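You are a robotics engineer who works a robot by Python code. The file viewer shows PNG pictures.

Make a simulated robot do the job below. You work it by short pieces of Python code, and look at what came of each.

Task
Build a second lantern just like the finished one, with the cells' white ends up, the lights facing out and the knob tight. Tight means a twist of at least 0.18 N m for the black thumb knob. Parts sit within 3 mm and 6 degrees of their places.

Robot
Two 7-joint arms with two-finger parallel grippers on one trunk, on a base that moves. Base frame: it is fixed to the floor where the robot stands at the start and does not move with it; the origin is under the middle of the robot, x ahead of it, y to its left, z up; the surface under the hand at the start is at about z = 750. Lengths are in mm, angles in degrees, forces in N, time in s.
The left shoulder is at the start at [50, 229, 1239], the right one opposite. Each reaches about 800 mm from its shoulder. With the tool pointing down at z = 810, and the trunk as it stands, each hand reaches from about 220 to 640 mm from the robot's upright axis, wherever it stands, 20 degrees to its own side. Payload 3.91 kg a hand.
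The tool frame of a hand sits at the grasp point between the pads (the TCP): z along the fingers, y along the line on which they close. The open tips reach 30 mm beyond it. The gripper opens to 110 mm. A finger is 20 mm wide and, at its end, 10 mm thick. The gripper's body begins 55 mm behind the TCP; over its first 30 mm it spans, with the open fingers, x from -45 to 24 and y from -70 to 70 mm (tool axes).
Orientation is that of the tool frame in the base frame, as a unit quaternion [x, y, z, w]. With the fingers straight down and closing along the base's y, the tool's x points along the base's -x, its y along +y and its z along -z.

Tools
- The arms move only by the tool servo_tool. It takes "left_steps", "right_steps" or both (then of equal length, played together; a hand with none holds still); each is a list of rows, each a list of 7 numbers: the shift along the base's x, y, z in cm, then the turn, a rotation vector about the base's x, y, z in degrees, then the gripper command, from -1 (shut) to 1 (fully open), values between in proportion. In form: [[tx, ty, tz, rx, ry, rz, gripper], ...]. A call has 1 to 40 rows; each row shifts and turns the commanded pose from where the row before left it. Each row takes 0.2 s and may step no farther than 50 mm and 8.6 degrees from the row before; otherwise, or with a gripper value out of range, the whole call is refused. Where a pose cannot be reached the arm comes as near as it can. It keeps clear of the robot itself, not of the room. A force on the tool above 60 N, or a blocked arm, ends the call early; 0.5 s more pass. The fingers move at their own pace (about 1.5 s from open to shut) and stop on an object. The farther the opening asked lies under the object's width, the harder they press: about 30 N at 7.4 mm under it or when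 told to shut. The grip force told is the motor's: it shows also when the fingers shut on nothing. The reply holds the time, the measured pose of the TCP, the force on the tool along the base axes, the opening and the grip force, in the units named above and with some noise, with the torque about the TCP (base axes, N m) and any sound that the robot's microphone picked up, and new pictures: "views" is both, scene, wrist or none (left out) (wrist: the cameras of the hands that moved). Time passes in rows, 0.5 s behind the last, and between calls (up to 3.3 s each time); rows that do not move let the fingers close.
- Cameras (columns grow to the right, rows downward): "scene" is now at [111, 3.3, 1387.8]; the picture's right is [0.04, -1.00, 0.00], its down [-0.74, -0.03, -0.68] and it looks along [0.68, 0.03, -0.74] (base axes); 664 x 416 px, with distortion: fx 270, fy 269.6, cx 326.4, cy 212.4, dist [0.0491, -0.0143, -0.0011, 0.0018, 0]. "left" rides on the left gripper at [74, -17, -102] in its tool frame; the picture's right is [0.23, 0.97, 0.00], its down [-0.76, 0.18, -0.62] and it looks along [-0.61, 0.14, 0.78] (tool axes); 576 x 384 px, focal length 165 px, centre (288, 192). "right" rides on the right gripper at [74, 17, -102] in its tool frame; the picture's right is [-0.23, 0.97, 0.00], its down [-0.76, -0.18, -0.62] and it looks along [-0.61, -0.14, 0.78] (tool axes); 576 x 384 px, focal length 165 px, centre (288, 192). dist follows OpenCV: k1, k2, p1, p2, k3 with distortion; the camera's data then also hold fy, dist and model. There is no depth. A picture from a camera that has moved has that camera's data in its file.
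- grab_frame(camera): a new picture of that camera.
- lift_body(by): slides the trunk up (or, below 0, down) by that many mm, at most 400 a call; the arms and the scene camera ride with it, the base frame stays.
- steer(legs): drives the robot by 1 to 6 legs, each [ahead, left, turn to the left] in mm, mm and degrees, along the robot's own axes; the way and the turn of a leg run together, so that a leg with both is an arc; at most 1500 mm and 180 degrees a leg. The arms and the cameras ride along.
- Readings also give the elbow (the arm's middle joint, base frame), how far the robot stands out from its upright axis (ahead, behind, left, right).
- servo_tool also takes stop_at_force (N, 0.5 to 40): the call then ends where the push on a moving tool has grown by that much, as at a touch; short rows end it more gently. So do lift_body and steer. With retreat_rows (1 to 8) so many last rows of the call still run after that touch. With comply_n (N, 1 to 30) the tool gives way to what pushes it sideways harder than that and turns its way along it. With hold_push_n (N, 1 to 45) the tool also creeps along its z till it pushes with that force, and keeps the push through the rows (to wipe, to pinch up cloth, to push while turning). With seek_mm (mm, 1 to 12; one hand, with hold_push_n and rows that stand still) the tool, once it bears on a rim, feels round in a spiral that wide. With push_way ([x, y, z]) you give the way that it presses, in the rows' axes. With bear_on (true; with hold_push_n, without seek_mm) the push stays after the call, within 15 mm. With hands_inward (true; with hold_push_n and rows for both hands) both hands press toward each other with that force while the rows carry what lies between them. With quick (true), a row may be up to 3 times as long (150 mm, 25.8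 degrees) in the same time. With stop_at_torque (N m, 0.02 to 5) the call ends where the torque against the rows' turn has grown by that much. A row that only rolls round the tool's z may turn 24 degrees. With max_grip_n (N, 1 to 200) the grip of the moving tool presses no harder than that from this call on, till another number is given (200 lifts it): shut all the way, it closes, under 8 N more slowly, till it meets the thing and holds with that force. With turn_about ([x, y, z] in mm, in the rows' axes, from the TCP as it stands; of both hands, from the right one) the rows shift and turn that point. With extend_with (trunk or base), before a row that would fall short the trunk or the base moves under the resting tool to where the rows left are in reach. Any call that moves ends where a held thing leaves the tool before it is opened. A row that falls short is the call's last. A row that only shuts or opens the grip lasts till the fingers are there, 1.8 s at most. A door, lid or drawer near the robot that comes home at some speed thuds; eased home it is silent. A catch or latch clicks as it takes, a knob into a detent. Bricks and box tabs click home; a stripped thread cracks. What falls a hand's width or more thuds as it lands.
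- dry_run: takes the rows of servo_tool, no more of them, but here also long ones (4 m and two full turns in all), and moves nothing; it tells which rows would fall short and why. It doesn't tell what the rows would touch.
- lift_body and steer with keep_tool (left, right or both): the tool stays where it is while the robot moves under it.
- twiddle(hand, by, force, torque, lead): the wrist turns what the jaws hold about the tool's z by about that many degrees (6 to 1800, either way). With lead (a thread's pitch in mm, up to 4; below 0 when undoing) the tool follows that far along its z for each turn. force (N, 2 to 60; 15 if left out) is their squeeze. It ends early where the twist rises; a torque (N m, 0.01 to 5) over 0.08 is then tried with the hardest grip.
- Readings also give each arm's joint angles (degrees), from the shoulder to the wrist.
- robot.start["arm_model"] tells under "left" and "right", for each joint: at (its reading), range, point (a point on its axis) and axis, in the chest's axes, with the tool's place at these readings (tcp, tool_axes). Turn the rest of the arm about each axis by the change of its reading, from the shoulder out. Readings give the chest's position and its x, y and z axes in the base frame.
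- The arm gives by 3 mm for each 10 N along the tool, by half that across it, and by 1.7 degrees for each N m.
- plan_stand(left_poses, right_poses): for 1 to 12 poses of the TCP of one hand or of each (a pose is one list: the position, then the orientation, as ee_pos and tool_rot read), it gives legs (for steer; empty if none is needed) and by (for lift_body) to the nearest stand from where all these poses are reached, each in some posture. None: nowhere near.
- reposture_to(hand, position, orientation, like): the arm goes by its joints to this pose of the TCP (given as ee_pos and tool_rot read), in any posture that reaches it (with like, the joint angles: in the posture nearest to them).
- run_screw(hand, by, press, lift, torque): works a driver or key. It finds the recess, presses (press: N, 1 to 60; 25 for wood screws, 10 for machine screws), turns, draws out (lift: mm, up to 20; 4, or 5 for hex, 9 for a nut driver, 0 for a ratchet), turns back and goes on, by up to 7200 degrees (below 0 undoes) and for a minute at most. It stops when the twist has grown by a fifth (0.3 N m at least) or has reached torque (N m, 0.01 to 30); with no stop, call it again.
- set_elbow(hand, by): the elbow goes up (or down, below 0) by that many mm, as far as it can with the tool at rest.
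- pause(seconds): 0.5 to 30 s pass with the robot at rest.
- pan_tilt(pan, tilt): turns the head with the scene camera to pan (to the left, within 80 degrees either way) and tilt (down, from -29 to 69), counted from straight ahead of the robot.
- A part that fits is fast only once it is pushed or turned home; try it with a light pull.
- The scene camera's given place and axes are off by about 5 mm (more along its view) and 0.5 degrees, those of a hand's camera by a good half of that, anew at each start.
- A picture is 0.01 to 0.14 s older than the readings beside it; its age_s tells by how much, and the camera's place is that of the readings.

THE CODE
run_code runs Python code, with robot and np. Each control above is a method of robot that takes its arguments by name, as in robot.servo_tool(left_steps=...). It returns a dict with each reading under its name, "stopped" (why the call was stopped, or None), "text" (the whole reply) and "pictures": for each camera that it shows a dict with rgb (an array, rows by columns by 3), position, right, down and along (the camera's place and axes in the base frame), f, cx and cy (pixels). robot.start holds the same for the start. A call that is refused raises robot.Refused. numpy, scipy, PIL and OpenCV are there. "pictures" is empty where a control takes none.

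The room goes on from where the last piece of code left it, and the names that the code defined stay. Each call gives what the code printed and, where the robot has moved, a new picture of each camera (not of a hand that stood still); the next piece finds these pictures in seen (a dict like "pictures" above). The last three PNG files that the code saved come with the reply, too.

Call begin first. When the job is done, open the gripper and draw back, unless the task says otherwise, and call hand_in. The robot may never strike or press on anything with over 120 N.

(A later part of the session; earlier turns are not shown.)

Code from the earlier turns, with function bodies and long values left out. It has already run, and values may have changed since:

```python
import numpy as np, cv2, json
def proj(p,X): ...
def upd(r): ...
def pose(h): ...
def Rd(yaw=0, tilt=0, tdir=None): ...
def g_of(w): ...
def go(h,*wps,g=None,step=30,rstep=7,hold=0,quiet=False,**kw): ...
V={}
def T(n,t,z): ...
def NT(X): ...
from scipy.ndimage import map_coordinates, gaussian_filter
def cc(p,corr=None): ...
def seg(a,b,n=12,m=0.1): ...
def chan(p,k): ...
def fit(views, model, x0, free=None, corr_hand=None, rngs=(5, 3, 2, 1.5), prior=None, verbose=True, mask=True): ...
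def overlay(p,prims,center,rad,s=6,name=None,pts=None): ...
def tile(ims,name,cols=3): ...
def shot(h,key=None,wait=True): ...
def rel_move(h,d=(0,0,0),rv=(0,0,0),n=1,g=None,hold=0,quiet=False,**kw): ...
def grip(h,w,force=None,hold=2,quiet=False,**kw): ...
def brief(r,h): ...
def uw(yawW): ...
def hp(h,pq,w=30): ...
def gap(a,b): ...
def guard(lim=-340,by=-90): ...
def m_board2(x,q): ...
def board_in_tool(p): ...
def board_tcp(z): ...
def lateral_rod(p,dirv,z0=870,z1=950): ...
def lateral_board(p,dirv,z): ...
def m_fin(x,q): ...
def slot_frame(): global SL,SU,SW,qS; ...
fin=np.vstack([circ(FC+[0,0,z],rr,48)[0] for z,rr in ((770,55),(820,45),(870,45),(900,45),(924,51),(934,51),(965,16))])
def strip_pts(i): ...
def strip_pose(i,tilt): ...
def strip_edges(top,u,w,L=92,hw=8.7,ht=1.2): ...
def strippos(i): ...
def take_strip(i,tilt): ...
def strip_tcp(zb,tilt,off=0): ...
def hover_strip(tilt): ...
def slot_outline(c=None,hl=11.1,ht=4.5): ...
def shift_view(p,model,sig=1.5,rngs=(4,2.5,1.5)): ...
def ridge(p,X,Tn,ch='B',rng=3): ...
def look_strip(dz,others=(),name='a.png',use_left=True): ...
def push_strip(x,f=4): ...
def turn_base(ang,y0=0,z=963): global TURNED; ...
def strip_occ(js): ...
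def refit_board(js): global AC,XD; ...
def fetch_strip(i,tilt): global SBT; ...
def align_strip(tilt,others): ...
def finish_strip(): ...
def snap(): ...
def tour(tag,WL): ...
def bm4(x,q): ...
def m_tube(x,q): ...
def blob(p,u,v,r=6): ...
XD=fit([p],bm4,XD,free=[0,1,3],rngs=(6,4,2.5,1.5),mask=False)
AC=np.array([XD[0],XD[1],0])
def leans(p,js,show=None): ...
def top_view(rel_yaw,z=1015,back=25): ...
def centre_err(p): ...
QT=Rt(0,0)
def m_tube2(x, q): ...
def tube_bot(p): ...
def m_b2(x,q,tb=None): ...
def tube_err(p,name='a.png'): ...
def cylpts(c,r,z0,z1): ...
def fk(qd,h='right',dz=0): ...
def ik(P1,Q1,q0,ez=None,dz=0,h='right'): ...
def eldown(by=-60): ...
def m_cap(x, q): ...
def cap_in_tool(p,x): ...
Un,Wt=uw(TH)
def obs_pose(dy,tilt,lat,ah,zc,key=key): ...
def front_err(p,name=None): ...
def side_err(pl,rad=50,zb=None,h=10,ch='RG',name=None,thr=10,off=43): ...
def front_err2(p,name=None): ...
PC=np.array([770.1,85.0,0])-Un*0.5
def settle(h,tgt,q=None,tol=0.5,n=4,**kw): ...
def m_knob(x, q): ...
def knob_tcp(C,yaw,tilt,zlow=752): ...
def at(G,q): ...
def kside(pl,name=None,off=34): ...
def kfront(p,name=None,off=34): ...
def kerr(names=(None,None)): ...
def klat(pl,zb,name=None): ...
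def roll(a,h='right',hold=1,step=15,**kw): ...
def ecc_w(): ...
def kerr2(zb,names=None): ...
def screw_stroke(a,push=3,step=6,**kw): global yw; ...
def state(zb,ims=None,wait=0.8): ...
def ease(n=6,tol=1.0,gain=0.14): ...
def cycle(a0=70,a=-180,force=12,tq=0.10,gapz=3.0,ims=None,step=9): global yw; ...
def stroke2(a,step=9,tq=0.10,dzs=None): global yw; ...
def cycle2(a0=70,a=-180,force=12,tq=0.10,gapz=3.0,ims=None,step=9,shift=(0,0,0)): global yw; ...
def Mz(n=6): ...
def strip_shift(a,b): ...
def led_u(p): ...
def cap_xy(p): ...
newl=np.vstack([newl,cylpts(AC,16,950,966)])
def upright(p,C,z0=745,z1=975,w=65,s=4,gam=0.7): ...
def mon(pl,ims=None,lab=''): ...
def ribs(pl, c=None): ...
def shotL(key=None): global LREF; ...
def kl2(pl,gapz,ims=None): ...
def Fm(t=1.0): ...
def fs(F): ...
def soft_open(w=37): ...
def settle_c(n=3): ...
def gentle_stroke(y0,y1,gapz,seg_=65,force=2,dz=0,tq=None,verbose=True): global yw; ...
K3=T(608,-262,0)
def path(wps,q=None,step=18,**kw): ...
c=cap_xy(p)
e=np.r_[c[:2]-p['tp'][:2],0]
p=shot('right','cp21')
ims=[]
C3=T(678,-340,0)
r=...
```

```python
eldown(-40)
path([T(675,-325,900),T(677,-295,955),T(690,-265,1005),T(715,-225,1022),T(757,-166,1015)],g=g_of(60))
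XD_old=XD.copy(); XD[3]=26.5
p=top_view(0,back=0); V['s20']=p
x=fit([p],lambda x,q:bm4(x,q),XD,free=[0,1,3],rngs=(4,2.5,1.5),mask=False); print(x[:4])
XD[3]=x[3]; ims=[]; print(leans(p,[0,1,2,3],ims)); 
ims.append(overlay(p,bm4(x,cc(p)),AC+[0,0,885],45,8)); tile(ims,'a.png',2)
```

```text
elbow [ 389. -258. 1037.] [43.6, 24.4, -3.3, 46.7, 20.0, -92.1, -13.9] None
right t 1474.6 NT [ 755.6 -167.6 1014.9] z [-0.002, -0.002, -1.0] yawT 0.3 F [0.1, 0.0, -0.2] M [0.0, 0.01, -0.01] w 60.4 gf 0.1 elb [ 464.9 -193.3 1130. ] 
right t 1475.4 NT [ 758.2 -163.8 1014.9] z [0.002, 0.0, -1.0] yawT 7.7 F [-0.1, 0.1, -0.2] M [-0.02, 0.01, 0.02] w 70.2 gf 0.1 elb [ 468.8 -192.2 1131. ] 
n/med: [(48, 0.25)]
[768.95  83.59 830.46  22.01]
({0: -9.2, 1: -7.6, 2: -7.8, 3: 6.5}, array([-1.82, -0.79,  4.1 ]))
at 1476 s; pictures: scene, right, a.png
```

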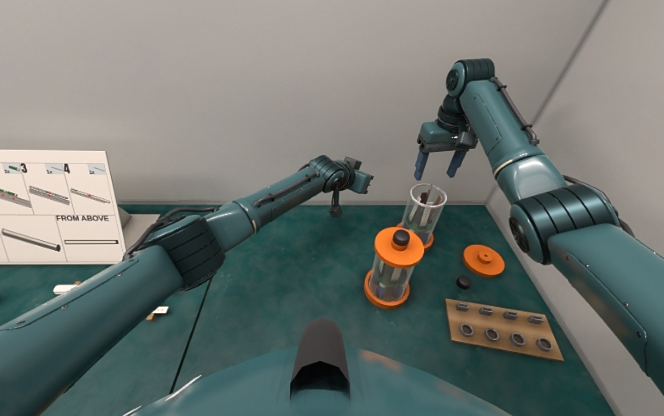

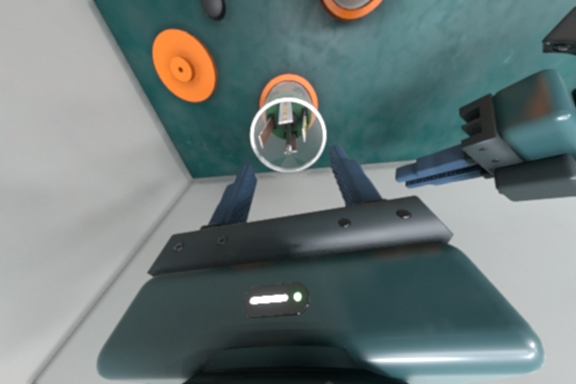

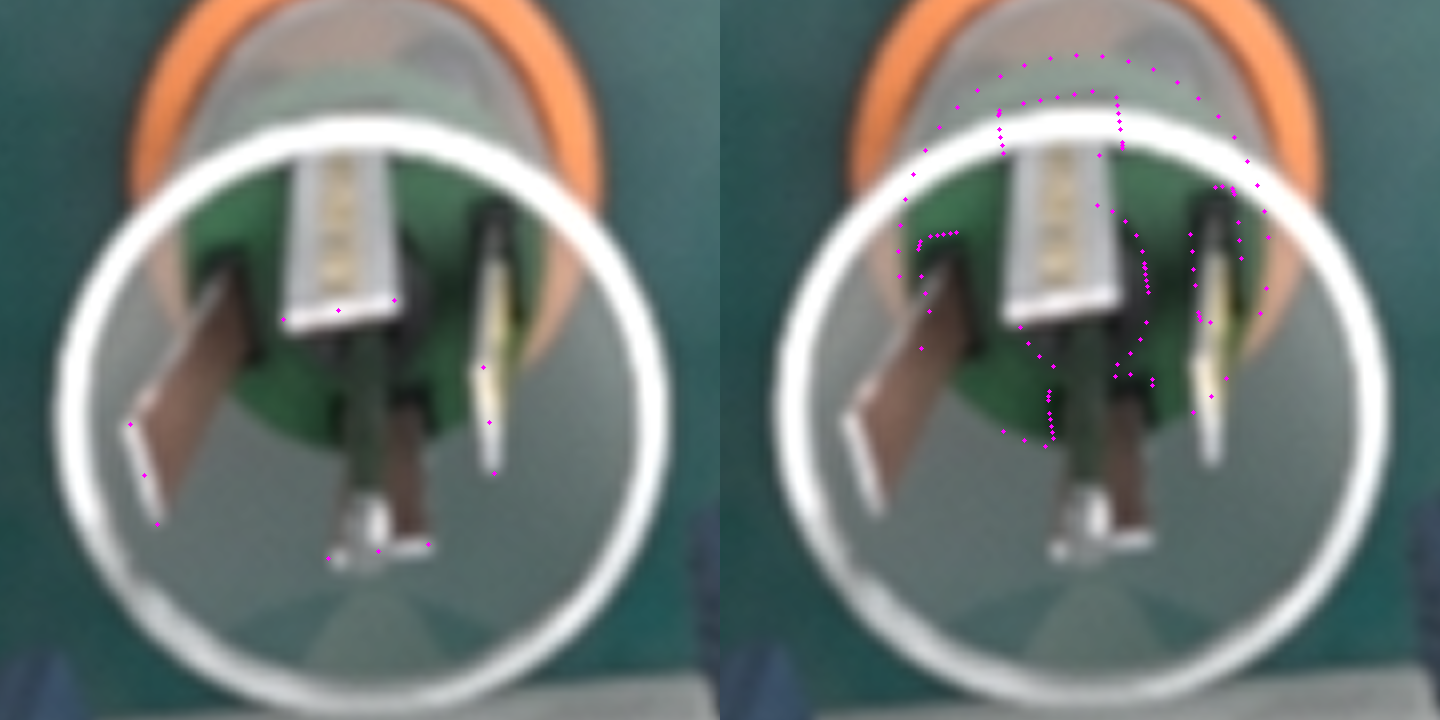

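```python
XD[3]=22.3; q00=Rd(XD[3],0); q90=Rd(XD[3]+90,0); qm90=Rd(XD[3]-90,0)
def rim_fit(p):
    x0=np.r_[AC+[0,0,762],AC+[0,0,928.8],44.39,40.73]
    x=fit([p],lambda x,q:m_tube2(x,q)[2:],x0,free=[3,4,5],rngs=(4,2.5,1.5),verbose=False); return x[3:6]
def leans2(p,js,show=None):
    c=rim_fit(p); d=c-(AC+[0,0,928.8]); q=dict(p); q['position']=p['position']-d; cq=cc(q); im=chan(p,'mn'); out={}; pr=[]
    for j in js:
        u,w=uw(XD[3]+90*j); rs=np.arange(-10,9.01,0.1); sc=[]
        for r_ in rs:
            X=seg(AC+u*(27+r_)-w*6+[0,0,919.8],AC+u*(27+r_)+w*6+[0,0,919.8],9,0)[0]; uv=proj(cq,X)
            sc.append(map_coordinates(im,[uv[:,1],uv[:,0]],order=3).mean())
        out[j]=round(float(rs[int(np.argmax(sc))]),1); r_=out[j]
        pr.append(seg(AC+u*(27+r_)-w*8+[0,0,919.8],AC+u*(27+r_)+w*8+[0,0,919.8],3,0)[0])
    if show is not None: show.append(overlay(q,pr,AC+[0,0,912],42,8))
    return out,(c-p['tp']).round(2)
print(leans2(V['s20'],[0,1,2,3]), leans2(V['tb11'],[1,3]))
u3=uw(XD[3]+270)[0]
# camera on the side of strip 3 looks toward the axis: yaw = direction of strip 1
LH=hp('left',pose('left'),12); print(gap(LH,hp('right',(AC+u3*26+[0,0,950],q90),2)),gap(fin,hp('right',(AC+u3*26+[0,0,950],q90),2)))
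r=go('right',(AC+u3*26+[0,0,1012],q90),g=g_of(0),hold=3,max_grip_n=5); guard(-340,-40)
r=rel_move('right',[0,0,-42],n=6,hold=1,stop_at_force=2.5)
p=shot('right','s21'); ims=[]; o,c=leans2(p,[0,1,2,3],ims); print(o,c,'radial',-c@u3,'tang',c@uw(XD[3])[0])
v=[]; mon(shotL(),v); tile(ims,'a.png',1); tile(v,'b.png',1)
```

```text
({0: -8.2, 1: -7.5, 2: -8.1, 3: 7.5}, array([ -1.8 ,  -2.68, -85.75])) ({1: 0.6, 3: -1.8}, array([ -2.96,  -0.69, -86.54]))
107.71091270133213 108.89770414823674
right t 1479.6 NT [ 757.9 -192.3 1011.6] z [0.001, 0.002, -1.0] yawT 93.8 F [0.3, 0.3, -0.4] M [0.0, 0.0, -0.04] w 18.2 gf 0.1 elb [ 464.8 -221.3 1148. ] 
right t 1482.0 NT [ 758.6 -194.1  970.5] z [0.001, 0.002, -1.0] yawT 94.0 F [-0.1, -0.2, -0.8] M [0.0, 0.0, 0.01] w 0.5 gf 0.1 elb [ 460.7 -219.5 1129.8] 
{0: 9.0, 1: -9.3, 2: -8.6, 3: 9.0} [-11.    24.12 -41.33] radial 26.490076162284122 tang -1.0248243344040011
   strips (foot x, top offset): j0 -22.1 -8.0  j2 (23.2, -7.6)  j1 (-5.4, 1.9)  j3 (11.4, 1.3)
at 1483 s; pictures: scene, right, a.png, b.png
```

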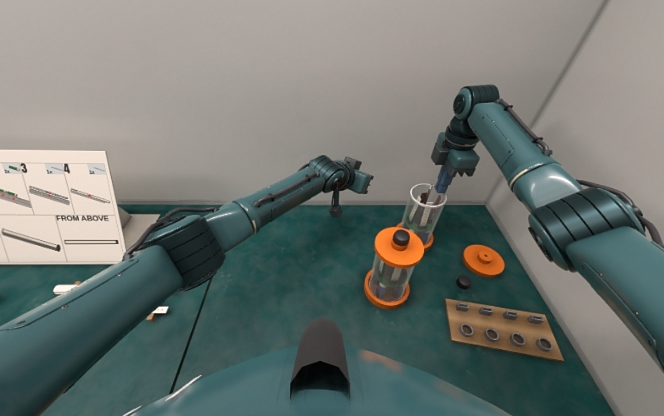

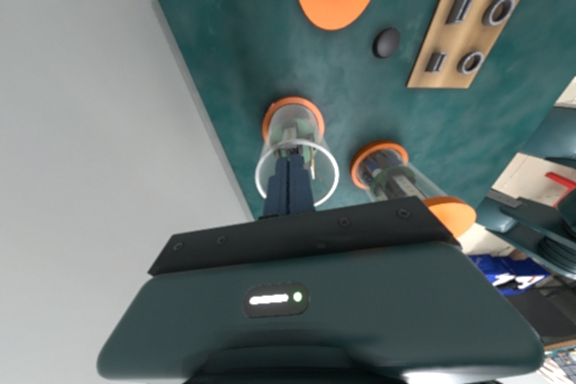

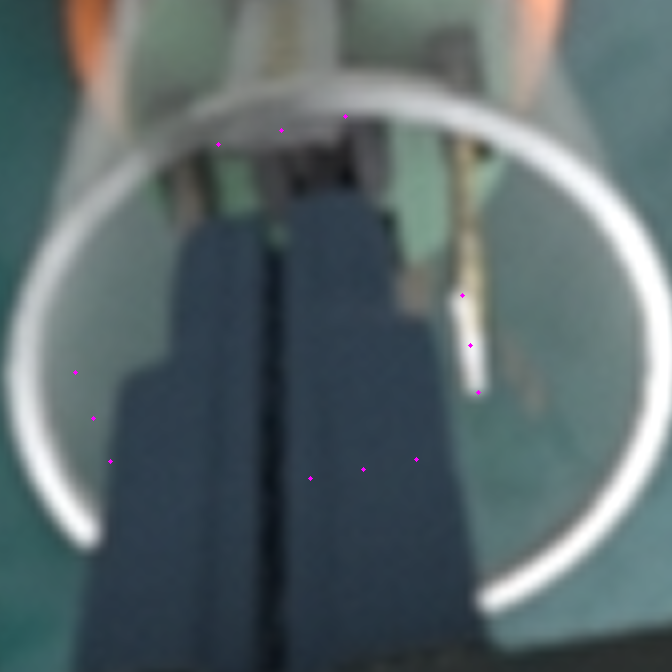

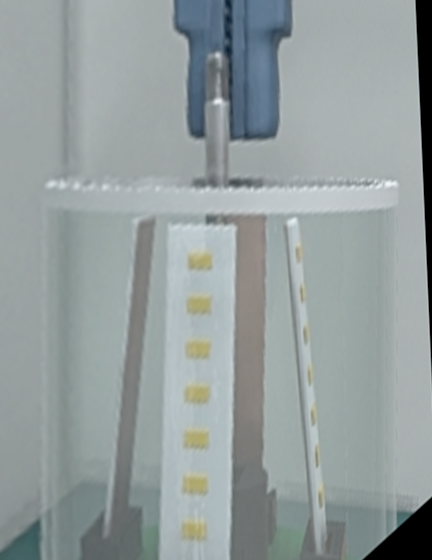

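```python
u0=uw(XD[3])[0]
r=rel_move('right',-u0*1.0+u3*0.2+[0,0,-16],n=6,hold=0,stop_at_force=2.5)
assert not r['stopped']
r=rel_move('right',[0,0,-7],n=14,hold=0,stop_at_force=2.0)
print(fs(Fm()))
p=shot('right','s22'); ims=[]; o,c=leans2(p,[2],ims); print(o,c,'radial',-c@u3,'tang',c@u0)
v=[]; mon(shotL(),v); tile(ims,'a.png',1); tile(v,'b.png',1)
```

```text
right t 1484.7 NT [ 756.8 -192.5  953.7] z [0.001, 0.002, -1.0] yawT 93.8 F [0.2, -0.5, -0.1] M [-0.01, -0.04, -0.02] w 0.5 gf 0.1 elb [ 458.1 -218.3 1122.5] 
right t 1487.3 NT [ 756.8 -190.5  950.1] z [0.001, 0.002, -1.0] yawT 94.0 F [-0.1, 0.0, 0.8] M [-0.01, 0.03, -0.01] w 0.5 gf 0.1 elb [ 456.1 -216.4 1122.6] STOP stopped in row 10 (right hand): the force on the tool changed by as much as was asked; the commanded pose now lies on the row's line, as far along as the tool got
F n 0.4 t 0.8 z -0.8
{2: -8.6} [ -9.19  23.24 -20.6 ] radial 24.98907596135713 tang 0.31588383548874
   strips (foot x, top offset): j0 -22.1 -7.9  j2 (23.2, -7.5)  j1 (-5.2, 2.0)  j3 (11.4, 1.1)
at 1489 s; pictures: scene, right, a.png, b.png
```

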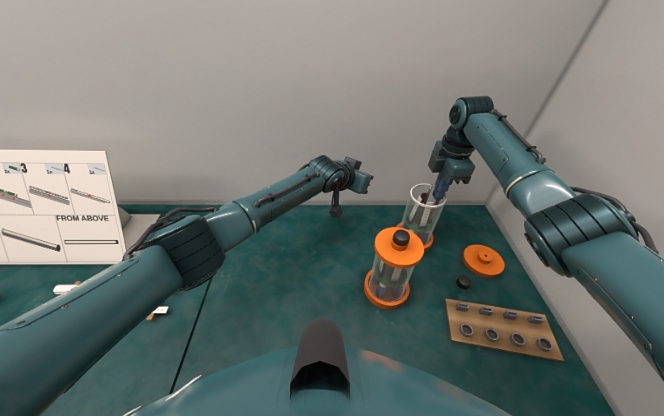

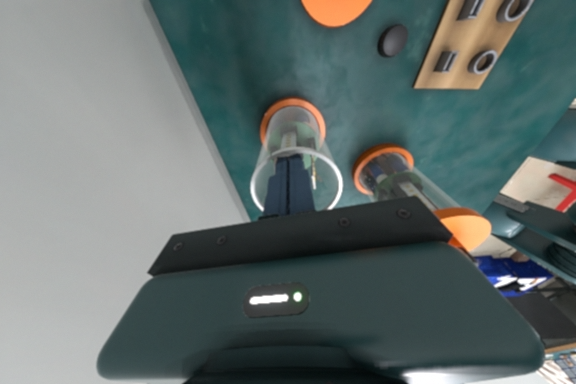

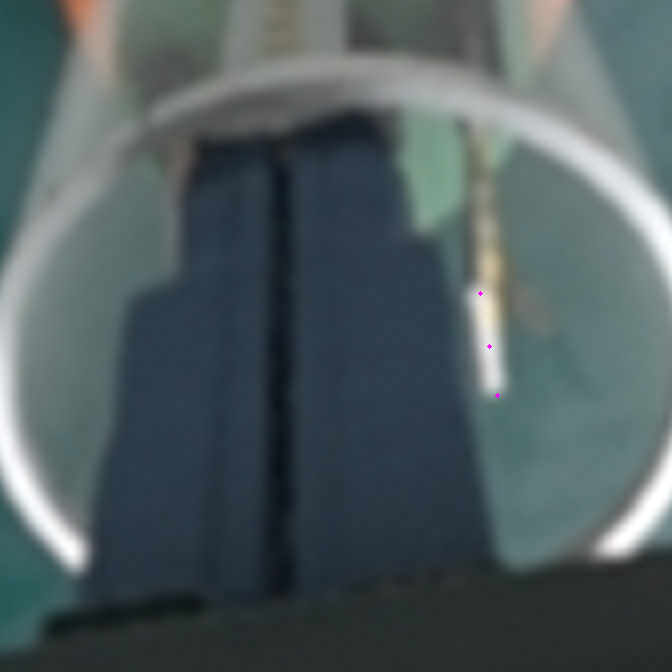

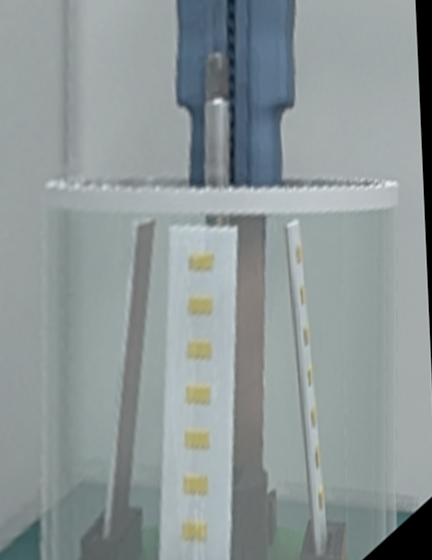

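```python
r=rel_move('right',[0,0,-0.7],n=2,hold=1); print(fs(Fm()))
r=rel_move('right',-u3*11,n=14,hold=1,stop_at_force=5); print(fs(Fm())); mon(shotL())
r=rel_move('right',[0,0,3],n=4,hold=1,quiet=True); mon(shotL())
r=rel_move('right',[0,0,55],n=6,hold=0,quiet=True)
r=go('right',(AC+[0,0,1005],q00),g=g_of(60),hold=2)
p=shot('right','s23'); ims=[]; print(leans2(p,[0,1,2,3],ims)); tile(ims,'a.png',1)
```

```text
right t 1490.0 NT [ 756.9 -192.4  950.2] z [0.002, 0.003, -1.0] yawT 94.0 F [0.3, -0.1, 0.6] M [-0.03, 0.02, -0.03] w 0.7 gf 0.1 elb [ 456.1 -216.4 1122.6] 
F n 0.0 t 0.3 z 2.6
right t 1494.7 NT [ 756.  -181.5  950.2] z [0.002, 0.003, -1.0] yawT 94.0 F [-0.2, 0.7, 2.7] M [-0.03, -0.01, -0.02] w 0.9 gf 0.1 elb [ 458.1 -211.5 1117.1] 
F n -0.3 t 0.5 z 2.3
   strips (foot x, top offset): j0 -22.1 -8.1  j2 (23.2, -7.7)  j1 (-5.4, 1.9)  j3 (11.4, -0.2)
   strips (foot x, top offset): j0 -22.0 -7.9  j2 (23.3, -7.7)  j1 (-5.2, 1.9)  j3 (11.6, -0.8)
right t 1502.9 NT [ 757.6 -165.9 1005.8] z [-0.001, 0.004, -1.0] yawT 3.3 F [-0.7, 0.2, -0.1] M [-0.03, 0.0, 0.01] w 59.3 gf 0.1 elb [ 466.  -190.6 1123.7] 
({0: -8.3, 1: -7.4, 2: -8.2, 3: -5.3}, array([ -2.17,  -0.7 , -76.29]))
at 1503 s; pictures: scene, right, a.png
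```

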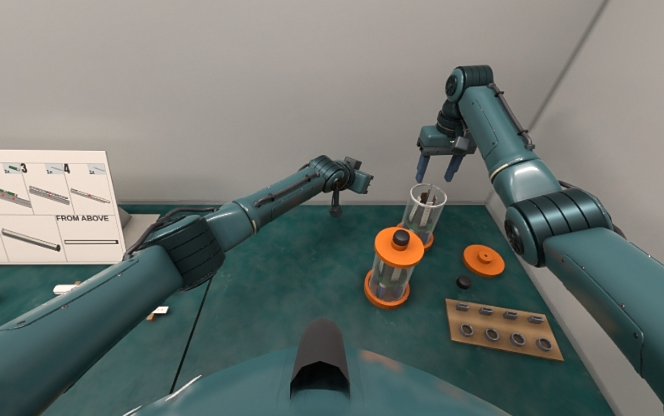

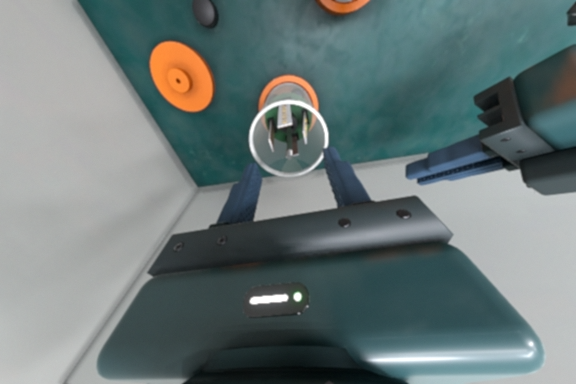

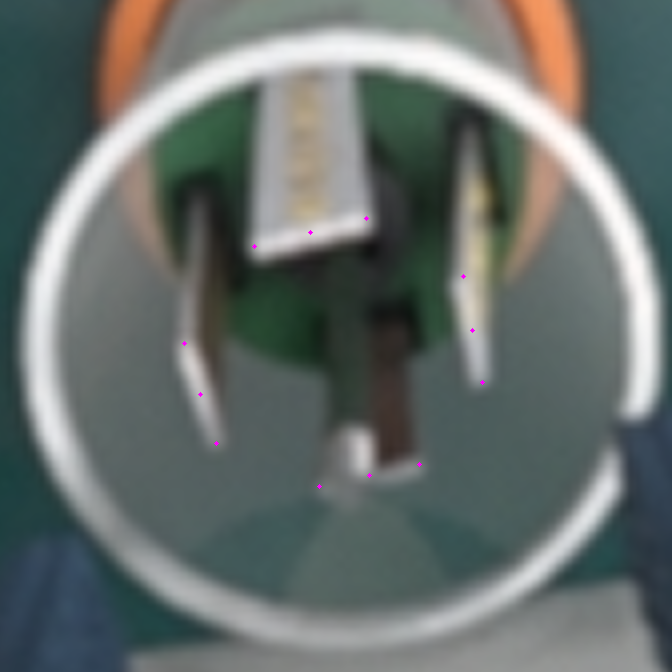

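```python
w0=uw(XD[3])[1]
r=rel_move('right',-u0*1.0+w0*0.2,n=1,g=g_of(12),hold=8,max_grip_n=200)
r=rel_move('right',[0,0,-40],n=10,hold=1,stop_at_force=2.5)
assert not r['stopped']
p=shot('right','s24'); ims=[]; o,c=leans2(p,[1,3],ims); print(o,c,'u',c@u0,'w',c@w0)
v=[]; mon(shotL(),v); tile(ims,'a.png',1); tile(v,'b.png',1)
```

```text
right t 1505.3 NT [ 757.1 -165.9 1005.9] z [-0.005, 0.003, -1.0] yawT 3.4 F [0.1, 0.4, -0.6] M [-0.03, 0.0, -0.03] w 12.3 gf 0.0 elb [ 466.  -190.6 1123.7] 
right t 1507.7 NT [ 756.9 -164.7  965.8] z [-0.007, 0.003, -1.0] yawT 3.4 F [-0.1, 0.6, 0.3] M [0.0, -0.01, 0.01] w 12.3 gf 0.1 elb [ 461.2 -192.1 1108.3] 
{1: -7.3, 3: -5.0} [ -1.27  -2.13 -36.42] u -1.9832579621467241 w -1.4887873775598794
   strips (foot x, top offset): j0 -22.0 -7.9  j2 (23.3, -7.7)  j1 (-5.2, 1.9)  j3 (11.6, -0.8)
at 1509 s; pictures: scene, right, a.png, b.png
```

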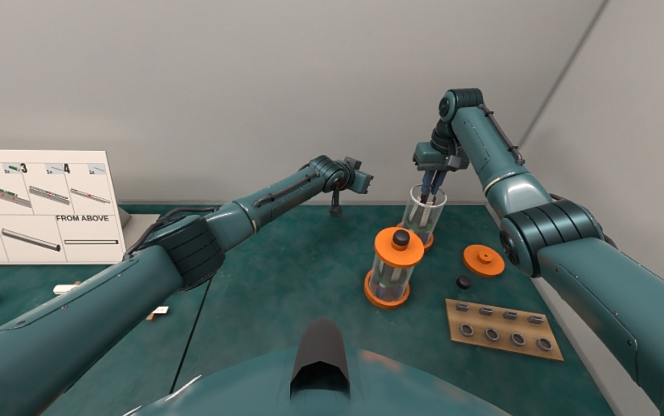

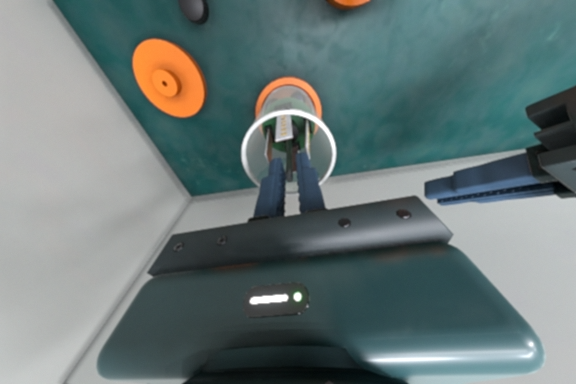

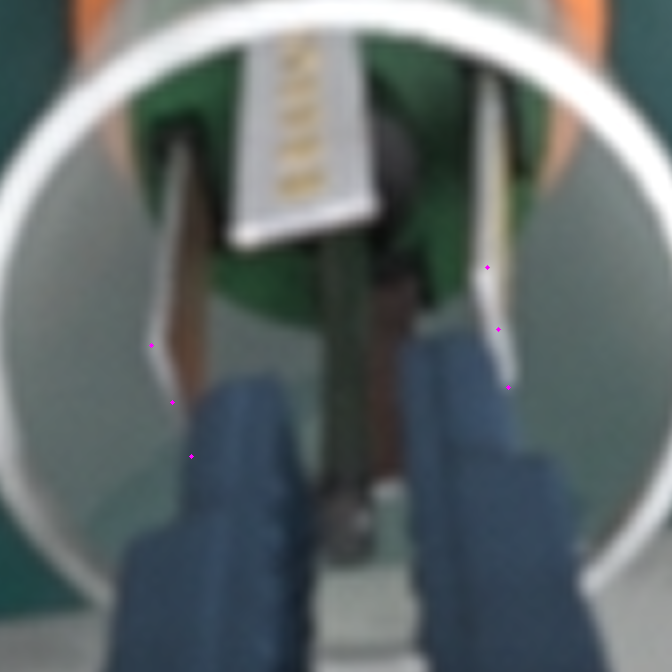

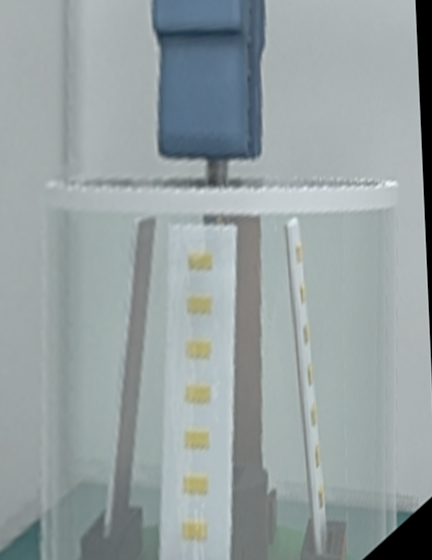

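```python
r=rel_move('right',-u0*1.0-w0*1.3,n=1,hold=1,quiet=True)
r=rel_move('right',[0,0,-24.5],n=8,hold=1,stop_at_force=2.5)
assert not r['stopped']
p=shot('right'); ims=[]; o,c=leans2(p,[1,3],ims); print(o,'u',c@u0,'w',c@w0)
if abs(c@w0)>0.4:
    r=rel_move('right',w0*(c@w0)*0.9,n=1,hold=1,quiet=True); p=shot('right'); o,c=leans2(p,[1,3]); print(o,'u',c@u0,'w',c@w0)
for wd in (17,21,25,29,33):
    r=grip('right',wd,hold=2,quiet=True); p=shot('right'); o,c=leans2(p,[1,3],ims if wd==33 else None); print(wd,r['right_grip_width'],o,'w',round(c@w0,2))
mon(shotL()); tile(ims,'a.png',2)
```

```text
right t 1511.3 NT [ 754.8 -167.1  940. ] z [-0.005, 0.003, -1.0] yawT 3.4 F [-0.7, 0.2, 0.4] M [0.0, -0.01, -0.02] w 12.3 gf 0.0 elb [ 458.  -187.4 1103.9] 
{1: -7.3, 3: 9.0} u 0.05022087523082672 w 0.649521257304986
{1: -7.3, 3: 9.0} u -0.28655787953251854 w -0.06621617383862176
17 17.1 {1: -5.3, 3: 9.0} w -0.03
21 21.4 {1: 9.0, 3: 9.0} w -0.01
25 25.5 {1: 9.0, 3: 9.0} w -0.03
29 29.3 {1: 9.0, 3: 9.0} w -0.02
33 33.4 {1: 9.0, 3: 9.0} w -0.02
   strips (foot x, top offset): j0 -22.0 -7.9  j2 (23.3, -7.7)  j1 (-6.0, 0.0)  j3 (11.5, 0.8)
at 1520 s; pictures: scene, right, a.png
```

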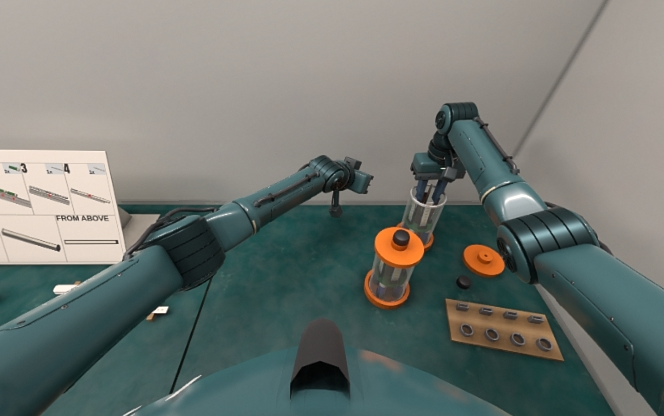

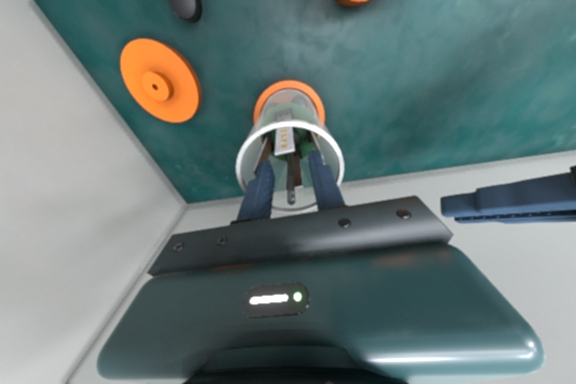

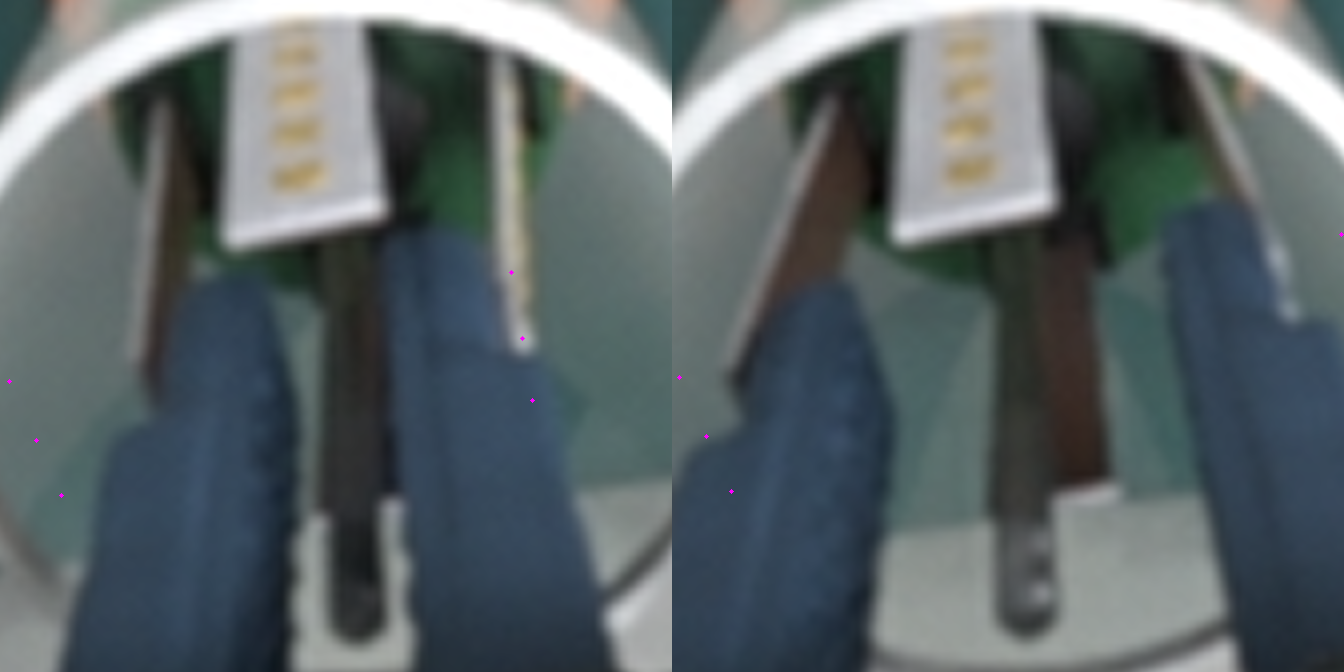

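```python
def up_measure(js=(0,1,2,3),w=24):
    r=grip('right',w,hold=2,quiet=True)
    r=rel_move('right',[0,0,48],n=6,hold=0,quiet=True)
    r=grip('right',60,hold=3,quiet=True)
    p=shot('right'); ims=[]; o,c=leans2(p,js,ims); print(o,'u',round(c@u0,2),'w',round(c@w0,2)); v=[]; mon(shotL(),v); tile(ims,'a.png',1); tile(v,'b.png',1); return o,c
o,c=up_measure()
```

```text
{0: -7.5, 1: 2.6, 2: -8.3, 3: 4.2} u 0.12 w -0.81
   strips (foot x, top offset): j0 -22.0 -7.9  j2 (23.3, -7.6)  j1 (-6.0, 0.0)  j3 (11.6, 0.6)
at 1525 s; pictures: scene, right, a.png, b.png
```

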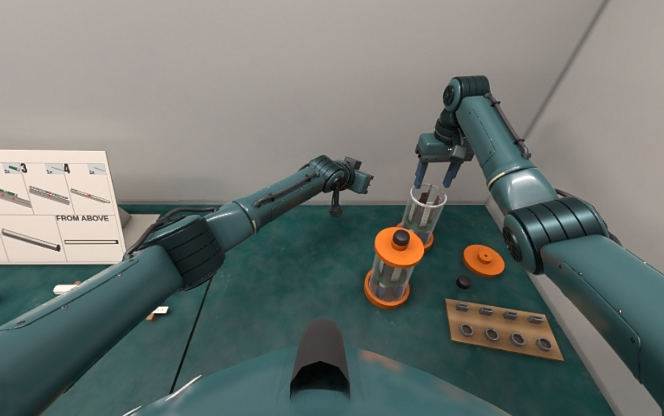

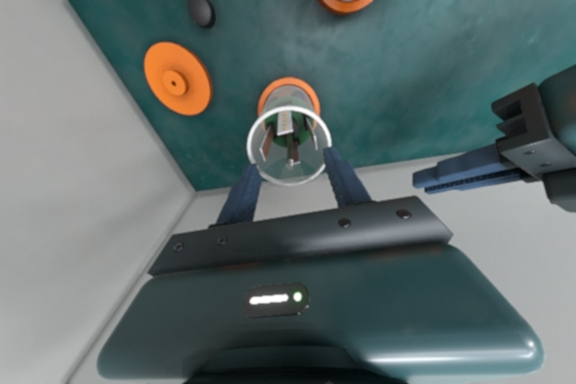

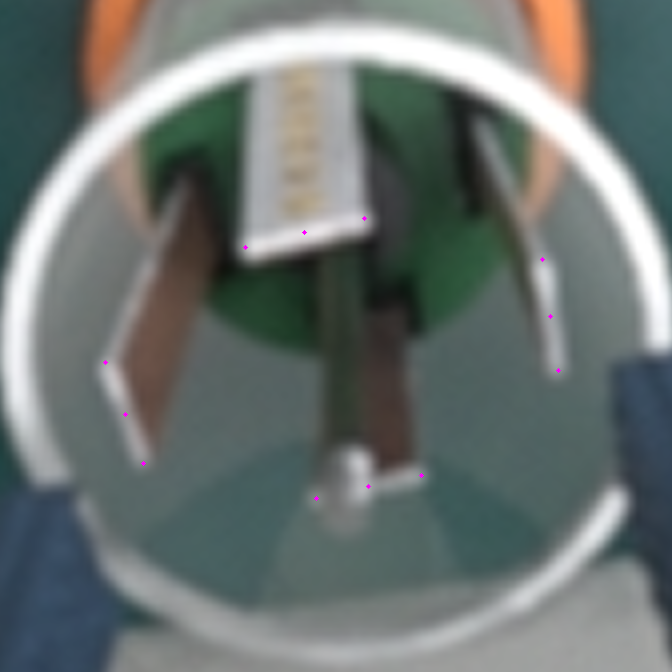

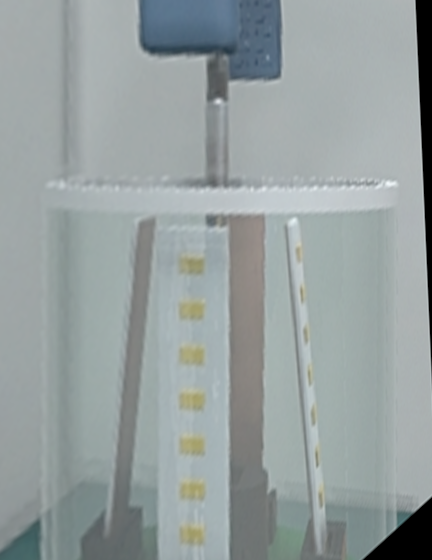

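```python
r=rel_move('right',w0*(c@w0+2.0),n=1,g=g_of(22),hold=5,quiet=True)
r=rel_move('right',[0,0,-48],n=12,hold=1,stop_at_force=2.5)
assert not r['stopped']
p=shot('right'); o,c=leans2(p,[2]); off=-(c@w0); print('offset toward strip 1',off,c)
r=grip('right',2*(19.3-off)-0.3,hold=2); mon(shotL())
o,c=up_measure(w=22)
```

```text
right t 1529.3 NT [ 755.4 -166.1  939. ] z [-0.005, 0.003, -1.0] yawT 3.4 F [-0.3, -0.3, -0.2] M [-0.01, -0.02, -0.02] w 22.3 gf 0.0 elb [ 455.9 -184.9 1104.4] 
offset toward strip 1 0.7480596837916929 [ -0.54  -1.03 -11.5 ]
right t 1530.8 NT [ 755.6 -165.9  939.3] z [-0.003, 0.007, -1.0] yawT 3.4 F [0.6, -0.3, 0.1] M [-0.02, -0.01, 0.01] w 37.0 gf 0.1 elb [ 458.9 -185.4 1105.1] 
   strips (foot x, top offset): j0 -22.0 -7.9  j2 (23.3, -7.6)  j1 (-6.2, -1.5)  j3 (11.5, 1.0)
{0: -7.7, 1: 8.3, 2: -8.2, 3: 5.4} u -1.17 w -0.61
   strips (foot x, top offset): j0 -22.0 -7.9  j2 (23.3, -7.6)  j1 (-6.2, -1.4)  j3 (11.5, 1.0)
at 1537 s; pictures: scene, a.png, b.png
```

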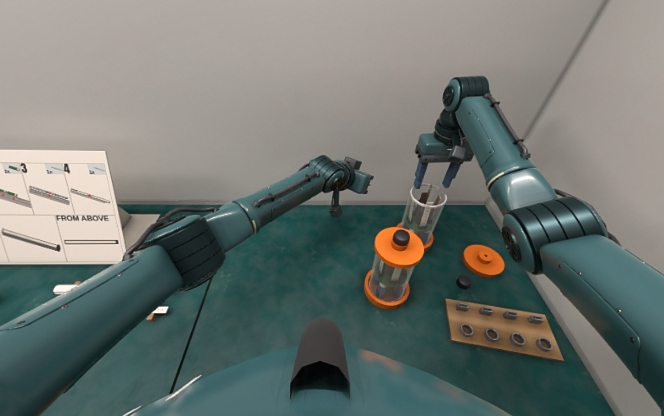

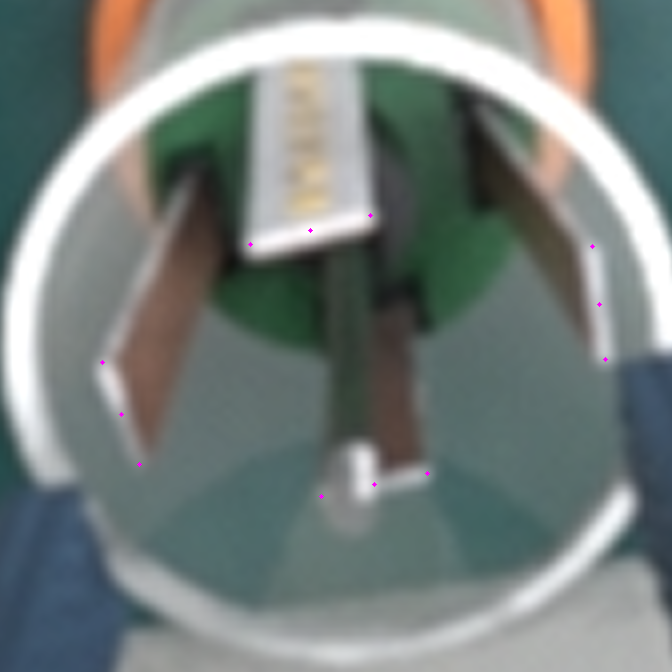

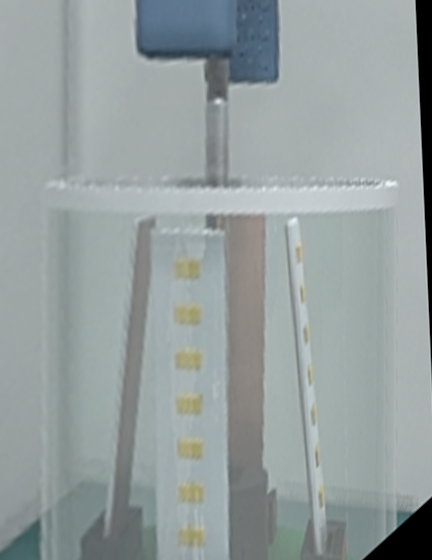

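```python
def top_drag(j,cur,to=-2.0):
    uj,wj=uw(XD[3]+90*j); rad=min(27+cur-8.0,26.3)
    P,Q=pose('right')
    if P[2]<1000: rel_move('right',[0,0,1005-P[2]],n=3,quiet=True)
    r=go('right',(AC+uj*rad+[0,0,1005],q90 if j%2 else q00),g=g_of(0),hold=5,max_grip_n=5,quiet=True)
    r=rel_move('right',[0,0,-38],n=6,hold=1,stop_at_force=2.5,quiet=True); assert not r['stopped']
    for k in range(2):
        p=shot('right'); c=(rim_fit(p)-p['tp'])*[1,1,0]; e=c+uj*rad; print(' err',(e@uj).round(2),(e@wj).round(2))
        if np.linalg.norm(e)<0.6: break
        rel_move('right',e,n=1,hold=1,quiet=True)
    r=rel_move('right',[0,0,955-p['tp'][2]],n=5,hold=0,stop_at_force=2.5,quiet=True); assert not r['stopped'],r['stopped']
    r=rel_move('right',[0,0,-7.5],n=15,hold=0,stop_at_force=2.0); assert r['stopped']
    r=rel_move('right',[0,0,-0.7],n=2,hold=1,quiet=True); print(fs(Fm()))
    r=rel_move('right',uj*(to-cur),n=14,hold=1,stop_at_force=5,quiet=True); print(fs(Fm())); mon(shotL())
    r=rel_move('right',[0,0,3],n=4,hold=1,quiet=True); mon(shotL())
    r=rel_move('right',[0,0,52],n=6,hold=0,quiet=True)
top_drag(3,5.4,-3)
top_drag(1,8.3,-3)
r=go('right',(AC+[0,0,1000],q00),g=g_of(60),hold=3,max_grip_n=200)
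p=shot('right'); ims=[]; o,c=leans2(p,[0,1,2,3],ims); print(o,c); tile(ims,'a.png',1)
```

```text
err -0.4 -1.88
 err 0.34 0.78
right t 1549.9 NT [ 757.3 -192.   950.9] z [0.006, -0.002, -1.0] yawT 93.8 F [0.0, -0.2, 0.0] M [0.01, 0.0, 0.01] w 0.0 gf 2.7 elb [ 459.8 -213.3 1118.4] STOP stopped in row 13 (right hand): the force on the tool changed by as much as was asked; the commanded pose now lies on the row's line, as far along as the tool got
F n -0.7 t 0.1 z 3.3
F n -1.2 t 0.1 z 3.0
   strips (foot x, top offset): j0 -22.3 -8.0  j2 (22.9, -7.7)  j1 (-6.0, 2.0)  j3 (11.2, 0.1)
   strips (foot x, top offset): j0 -22.1 -7.8  j2 (23.1, -7.8)  j1 (-5.9, 1.9)  j3 (11.5, 0.0)
 err 0.68 2.13
 err 0.72 -0.53
right t 1569.3 NT [ 753.3 -139.3  949.9] z [-0.001, -0.002, -1.0] yawT 93.8 F [-0.3, -0.6, 0.7] M [0.02, 0.0, -0.01] w 0.0 gf 2.0 elb [ 460.4 -192.2 1111.4] STOP stopped in row 11 (right hand): the force on the tool changed by as much as was asked; the commanded pose now lies on the row's line, as far along as the tool got
F n 0.2 t -0.3 z 0.0
F n -0.2 t -0.0 z 2.0
   strips (foot x, top offset): j0 -22.2 -7.8  j2 (22.9, -7.7)  j1 (-5.9, 2.3)  j3 (11.2, 0.1)
   strips (foot x, top offset): j0 -22.1 -7.9  j2 (23.1, -7.6)  j1 (-6.3, 0.4)  j3 (11.5, 0.0)
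right t 1582.1 NT [ 755.3 -164.1  999.6] z [-0.003, 0.004, -1.0] yawT 3.5 F [-0.3, -0.5, -0.1] M [0.0, 0.0, 0.01] w 59.0 gf 0.1 elb [ 463.2 -185.9 1119. ] 
{0: -7.8, 1: -0.0, 2: -8.4, 3: -0.3} [  0.12  -1.95 -71.55]
at 1583 s; pictures: scene, right, a.png
```

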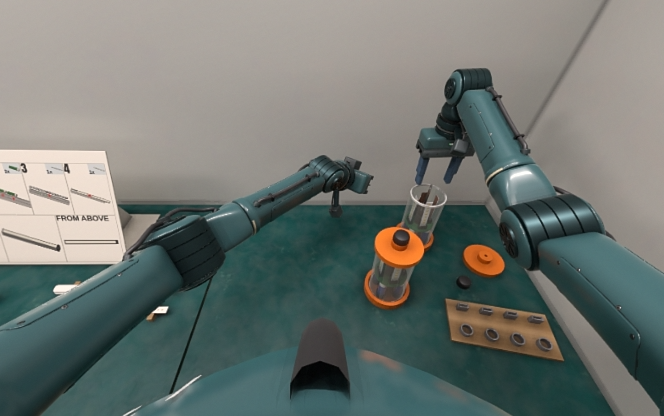

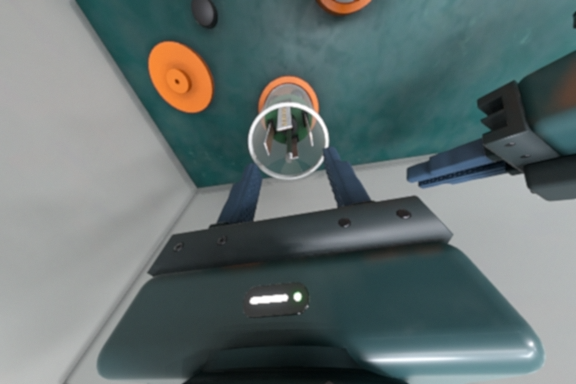

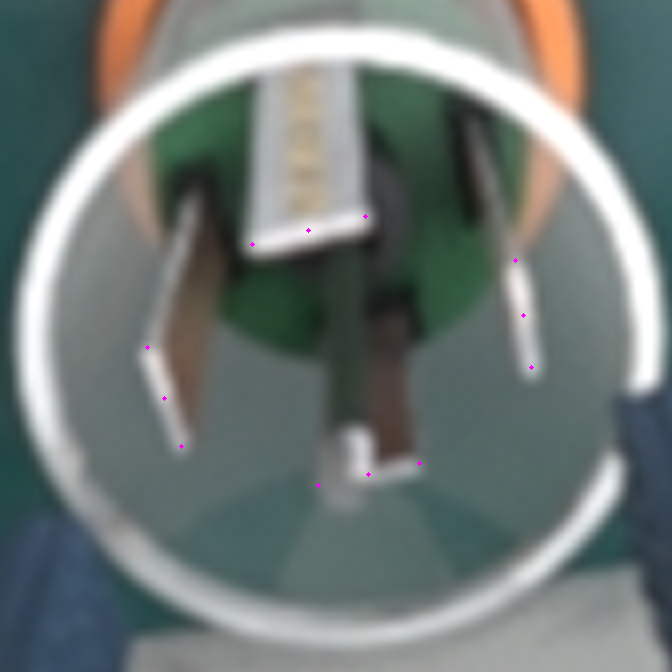

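```python
r=rel_move('right',c*[1,1,0],n=1,g=g_of(11),hold=8,quiet=True)
p=shot('right'); c=(rim_fit(p)-p['tp'])*[1,1,0]; print(c@u0,c@w0)
if abs(c@w0)>0.5: rel_move('right',w0*(c@w0+0.3),n=1,hold=1,quiet=True)
r=rel_move('right',[0,0,-34],n=10,hold=1,stop_at_force=2.0); assert not r['stopped']
p=shot('right'); c=(rim_fit(p)-p['tp'])*[1,1,0]; print(c@u0,c@w0)
rel_move('right',w0*(c@w0+0.3)+u0*(c@u0),n=1,hold=1,quiet=True)
r=rel_move('right',[0,0,941.5-p['tp'][2]],n=8,hold=1,stop_at_force=2.0); assert not r['stopped']
p=shot('right'); c=(rim_fit(p)-p['tp'])*[1,1,0]; print(c@u0,c@w0); xu=-(c@u0)
m=mon(shotL())
r=rel_move('right',u0*(11-xu),n=12,hold=0,quiet=True); xu=11; m=mon(shotL())
for k in range(8):
    r=rel_move('right',u0*1.0,n=3,hold=0,quiet=True); xu+=1; print(xu,end=''); m=mon(shotL())
    if -m['j0'][1]>-1.2: break
v=[]; mon(shotL(),v); tile(v,'b.png',1)
```

```text
0.773832653426861 -0.11216977778501415
right t 1587.5 NT [ 755.8 -166.5  966.1] z [-0.0, 0.002, -1.0] yawT 3.7 F [-0.1, -0.8, 0.4] M [0.0, -0.01, -0.03] w 10.6 gf 0.0 elb [ 459.5 -186.3 1107.1] 
-0.324941876281054 0.007885818629937123
right t 1590.5 NT [ 756.7 -165.7  942.4] z [-0.003, 0.004, -1.0] yawT 3.7 F [-0.2, 0.6, 0.1] M [0.01, -0.04, -0.01] w 10.6 gf 0.1 elb [ 457.4 -183.8 1100. ] 
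-1.17275905952626 0.22523640036968404
   strips (foot x, top offset): j0 -22.1 -7.9  j2 (23.1, -7.7)  j1 (-6.3, 0.2)  j3 (11.5, 0.0)
   strips (foot x, top offset): j0 -22.2 -6.7  j2 (23.1, -7.6)  j1 (-6.3, 0.1)  j3 (11.5, 0.0)
12   strips (foot x, top offset): j0 -22.3 -5.9  j2 (22.7, -9.4)  j1 (-6.3, 0.1)  j3 (11.5, 0.0)
13   strips (foot x, top offset): j0 -22.5 -5.1  j2 (22.7, -9.4)  j1 (-6.3, 0.1)  j3 (11.5, 0.0)
14   strips (foot x, top offset): j0 -22.6 -4.1  j2 (23.1, -7.7)  j1 (-6.3, 0.1)  j3 (11.5, 0.0)
15   strips (foot x, top offset): j0 -22.7 -3.2  j2 (23.1, -7.7)  j1 (-6.3, 0.1)  j3 (11.5, 0.0)
16   strips (foot x, top offset): j0 -22.8 -2.5  j2 (23.1, -7.7)  j1 (-6.3, 0.1)  j3 (11.5, 0.0)
17   strips (foot x, top offset): j0 -23.2 0.1  j2 (23.1, -7.7)  j1 (-6.3, 0.1)  j3 (11.5, 0.0)
   strips (foot x, top offset): j0 -23.0 -0.4  j2 (23.1, -7.7)  j1 (-6.3, 0.1)  j3 (11.5, 0.0)
at 1603 s; pictures: scene, right, b.png
```

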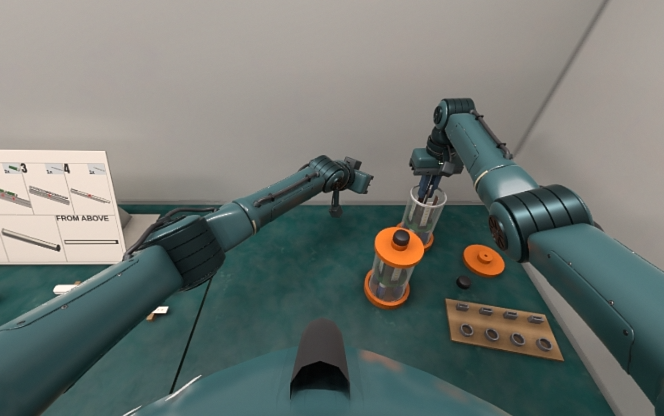

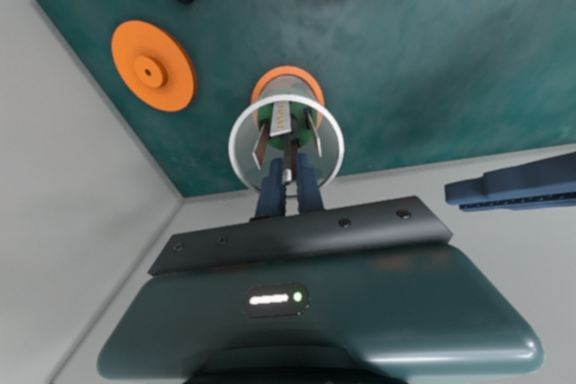

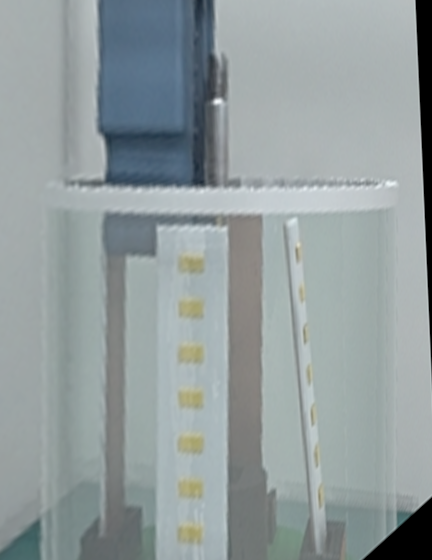

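```python
r=rel_move('right',-u0*4,n=4,hold=1,quiet=True); xu-=4
p=shot('right'); c=(rim_fit(p)-p['tp'])*[1,1,0]; print(c@u0,c@w0)
r=rel_move('right',u0*(-9-xu),n=16,hold=0,quiet=True,stop_at_force=2.0); xu=-9; print(r['stopped']); m=mon(shotL())
for k in range(12):
    r=rel_move('right',-u0*1.0,n=3,hold=0,quiet=True); xu-=1; print(xu,end=''); m=mon(shotL())
    if m['j2'][1]>-1.4: break
r=upd(robot.pause(seconds=1.5))
v=[]; mon(shotL(),v); tile(v,'b.png',1)
```

```text
-13.135326678473163 0.8095393121206514
None
   strips (foot x, top offset): j0 -23.0 0.0  j2 (24.1, -3.5)  j1 (-6.3, 0.1)  j3 (11.5, 0.0)
-10   strips (foot x, top offset): j0 -23.0 0.0  j2 (24.2, -3.2)  j1 (-6.3, 0.1)  j3 (11.5, 0.0)
-11   strips (foot x, top offset): j0 -23.0 0.0  j2 (24.5, -2.4)  j1 (-6.3, 0.1)  j3 (11.5, 0.0)
-12   strips (foot x, top offset): j0 -23.0 0.0  j2 (24.7, -1.5)  j1 (-6.3, 0.1)  j3 (11.5, 0.0)
-13   strips (foot x, top offset): j0 -23.0 0.0  j2 (25.2, 0.4)  j1 (-6.3, 0.1)  j3 (11.5, 0.0)
   strips (foot x, top offset): j0 -23.0 0.0  j2 (25.0, -0.0)  j1 (-6.3, 0.1)  j3 (11.5, 0.0)
at 1616 s; pictures: scene, right, b.png
```

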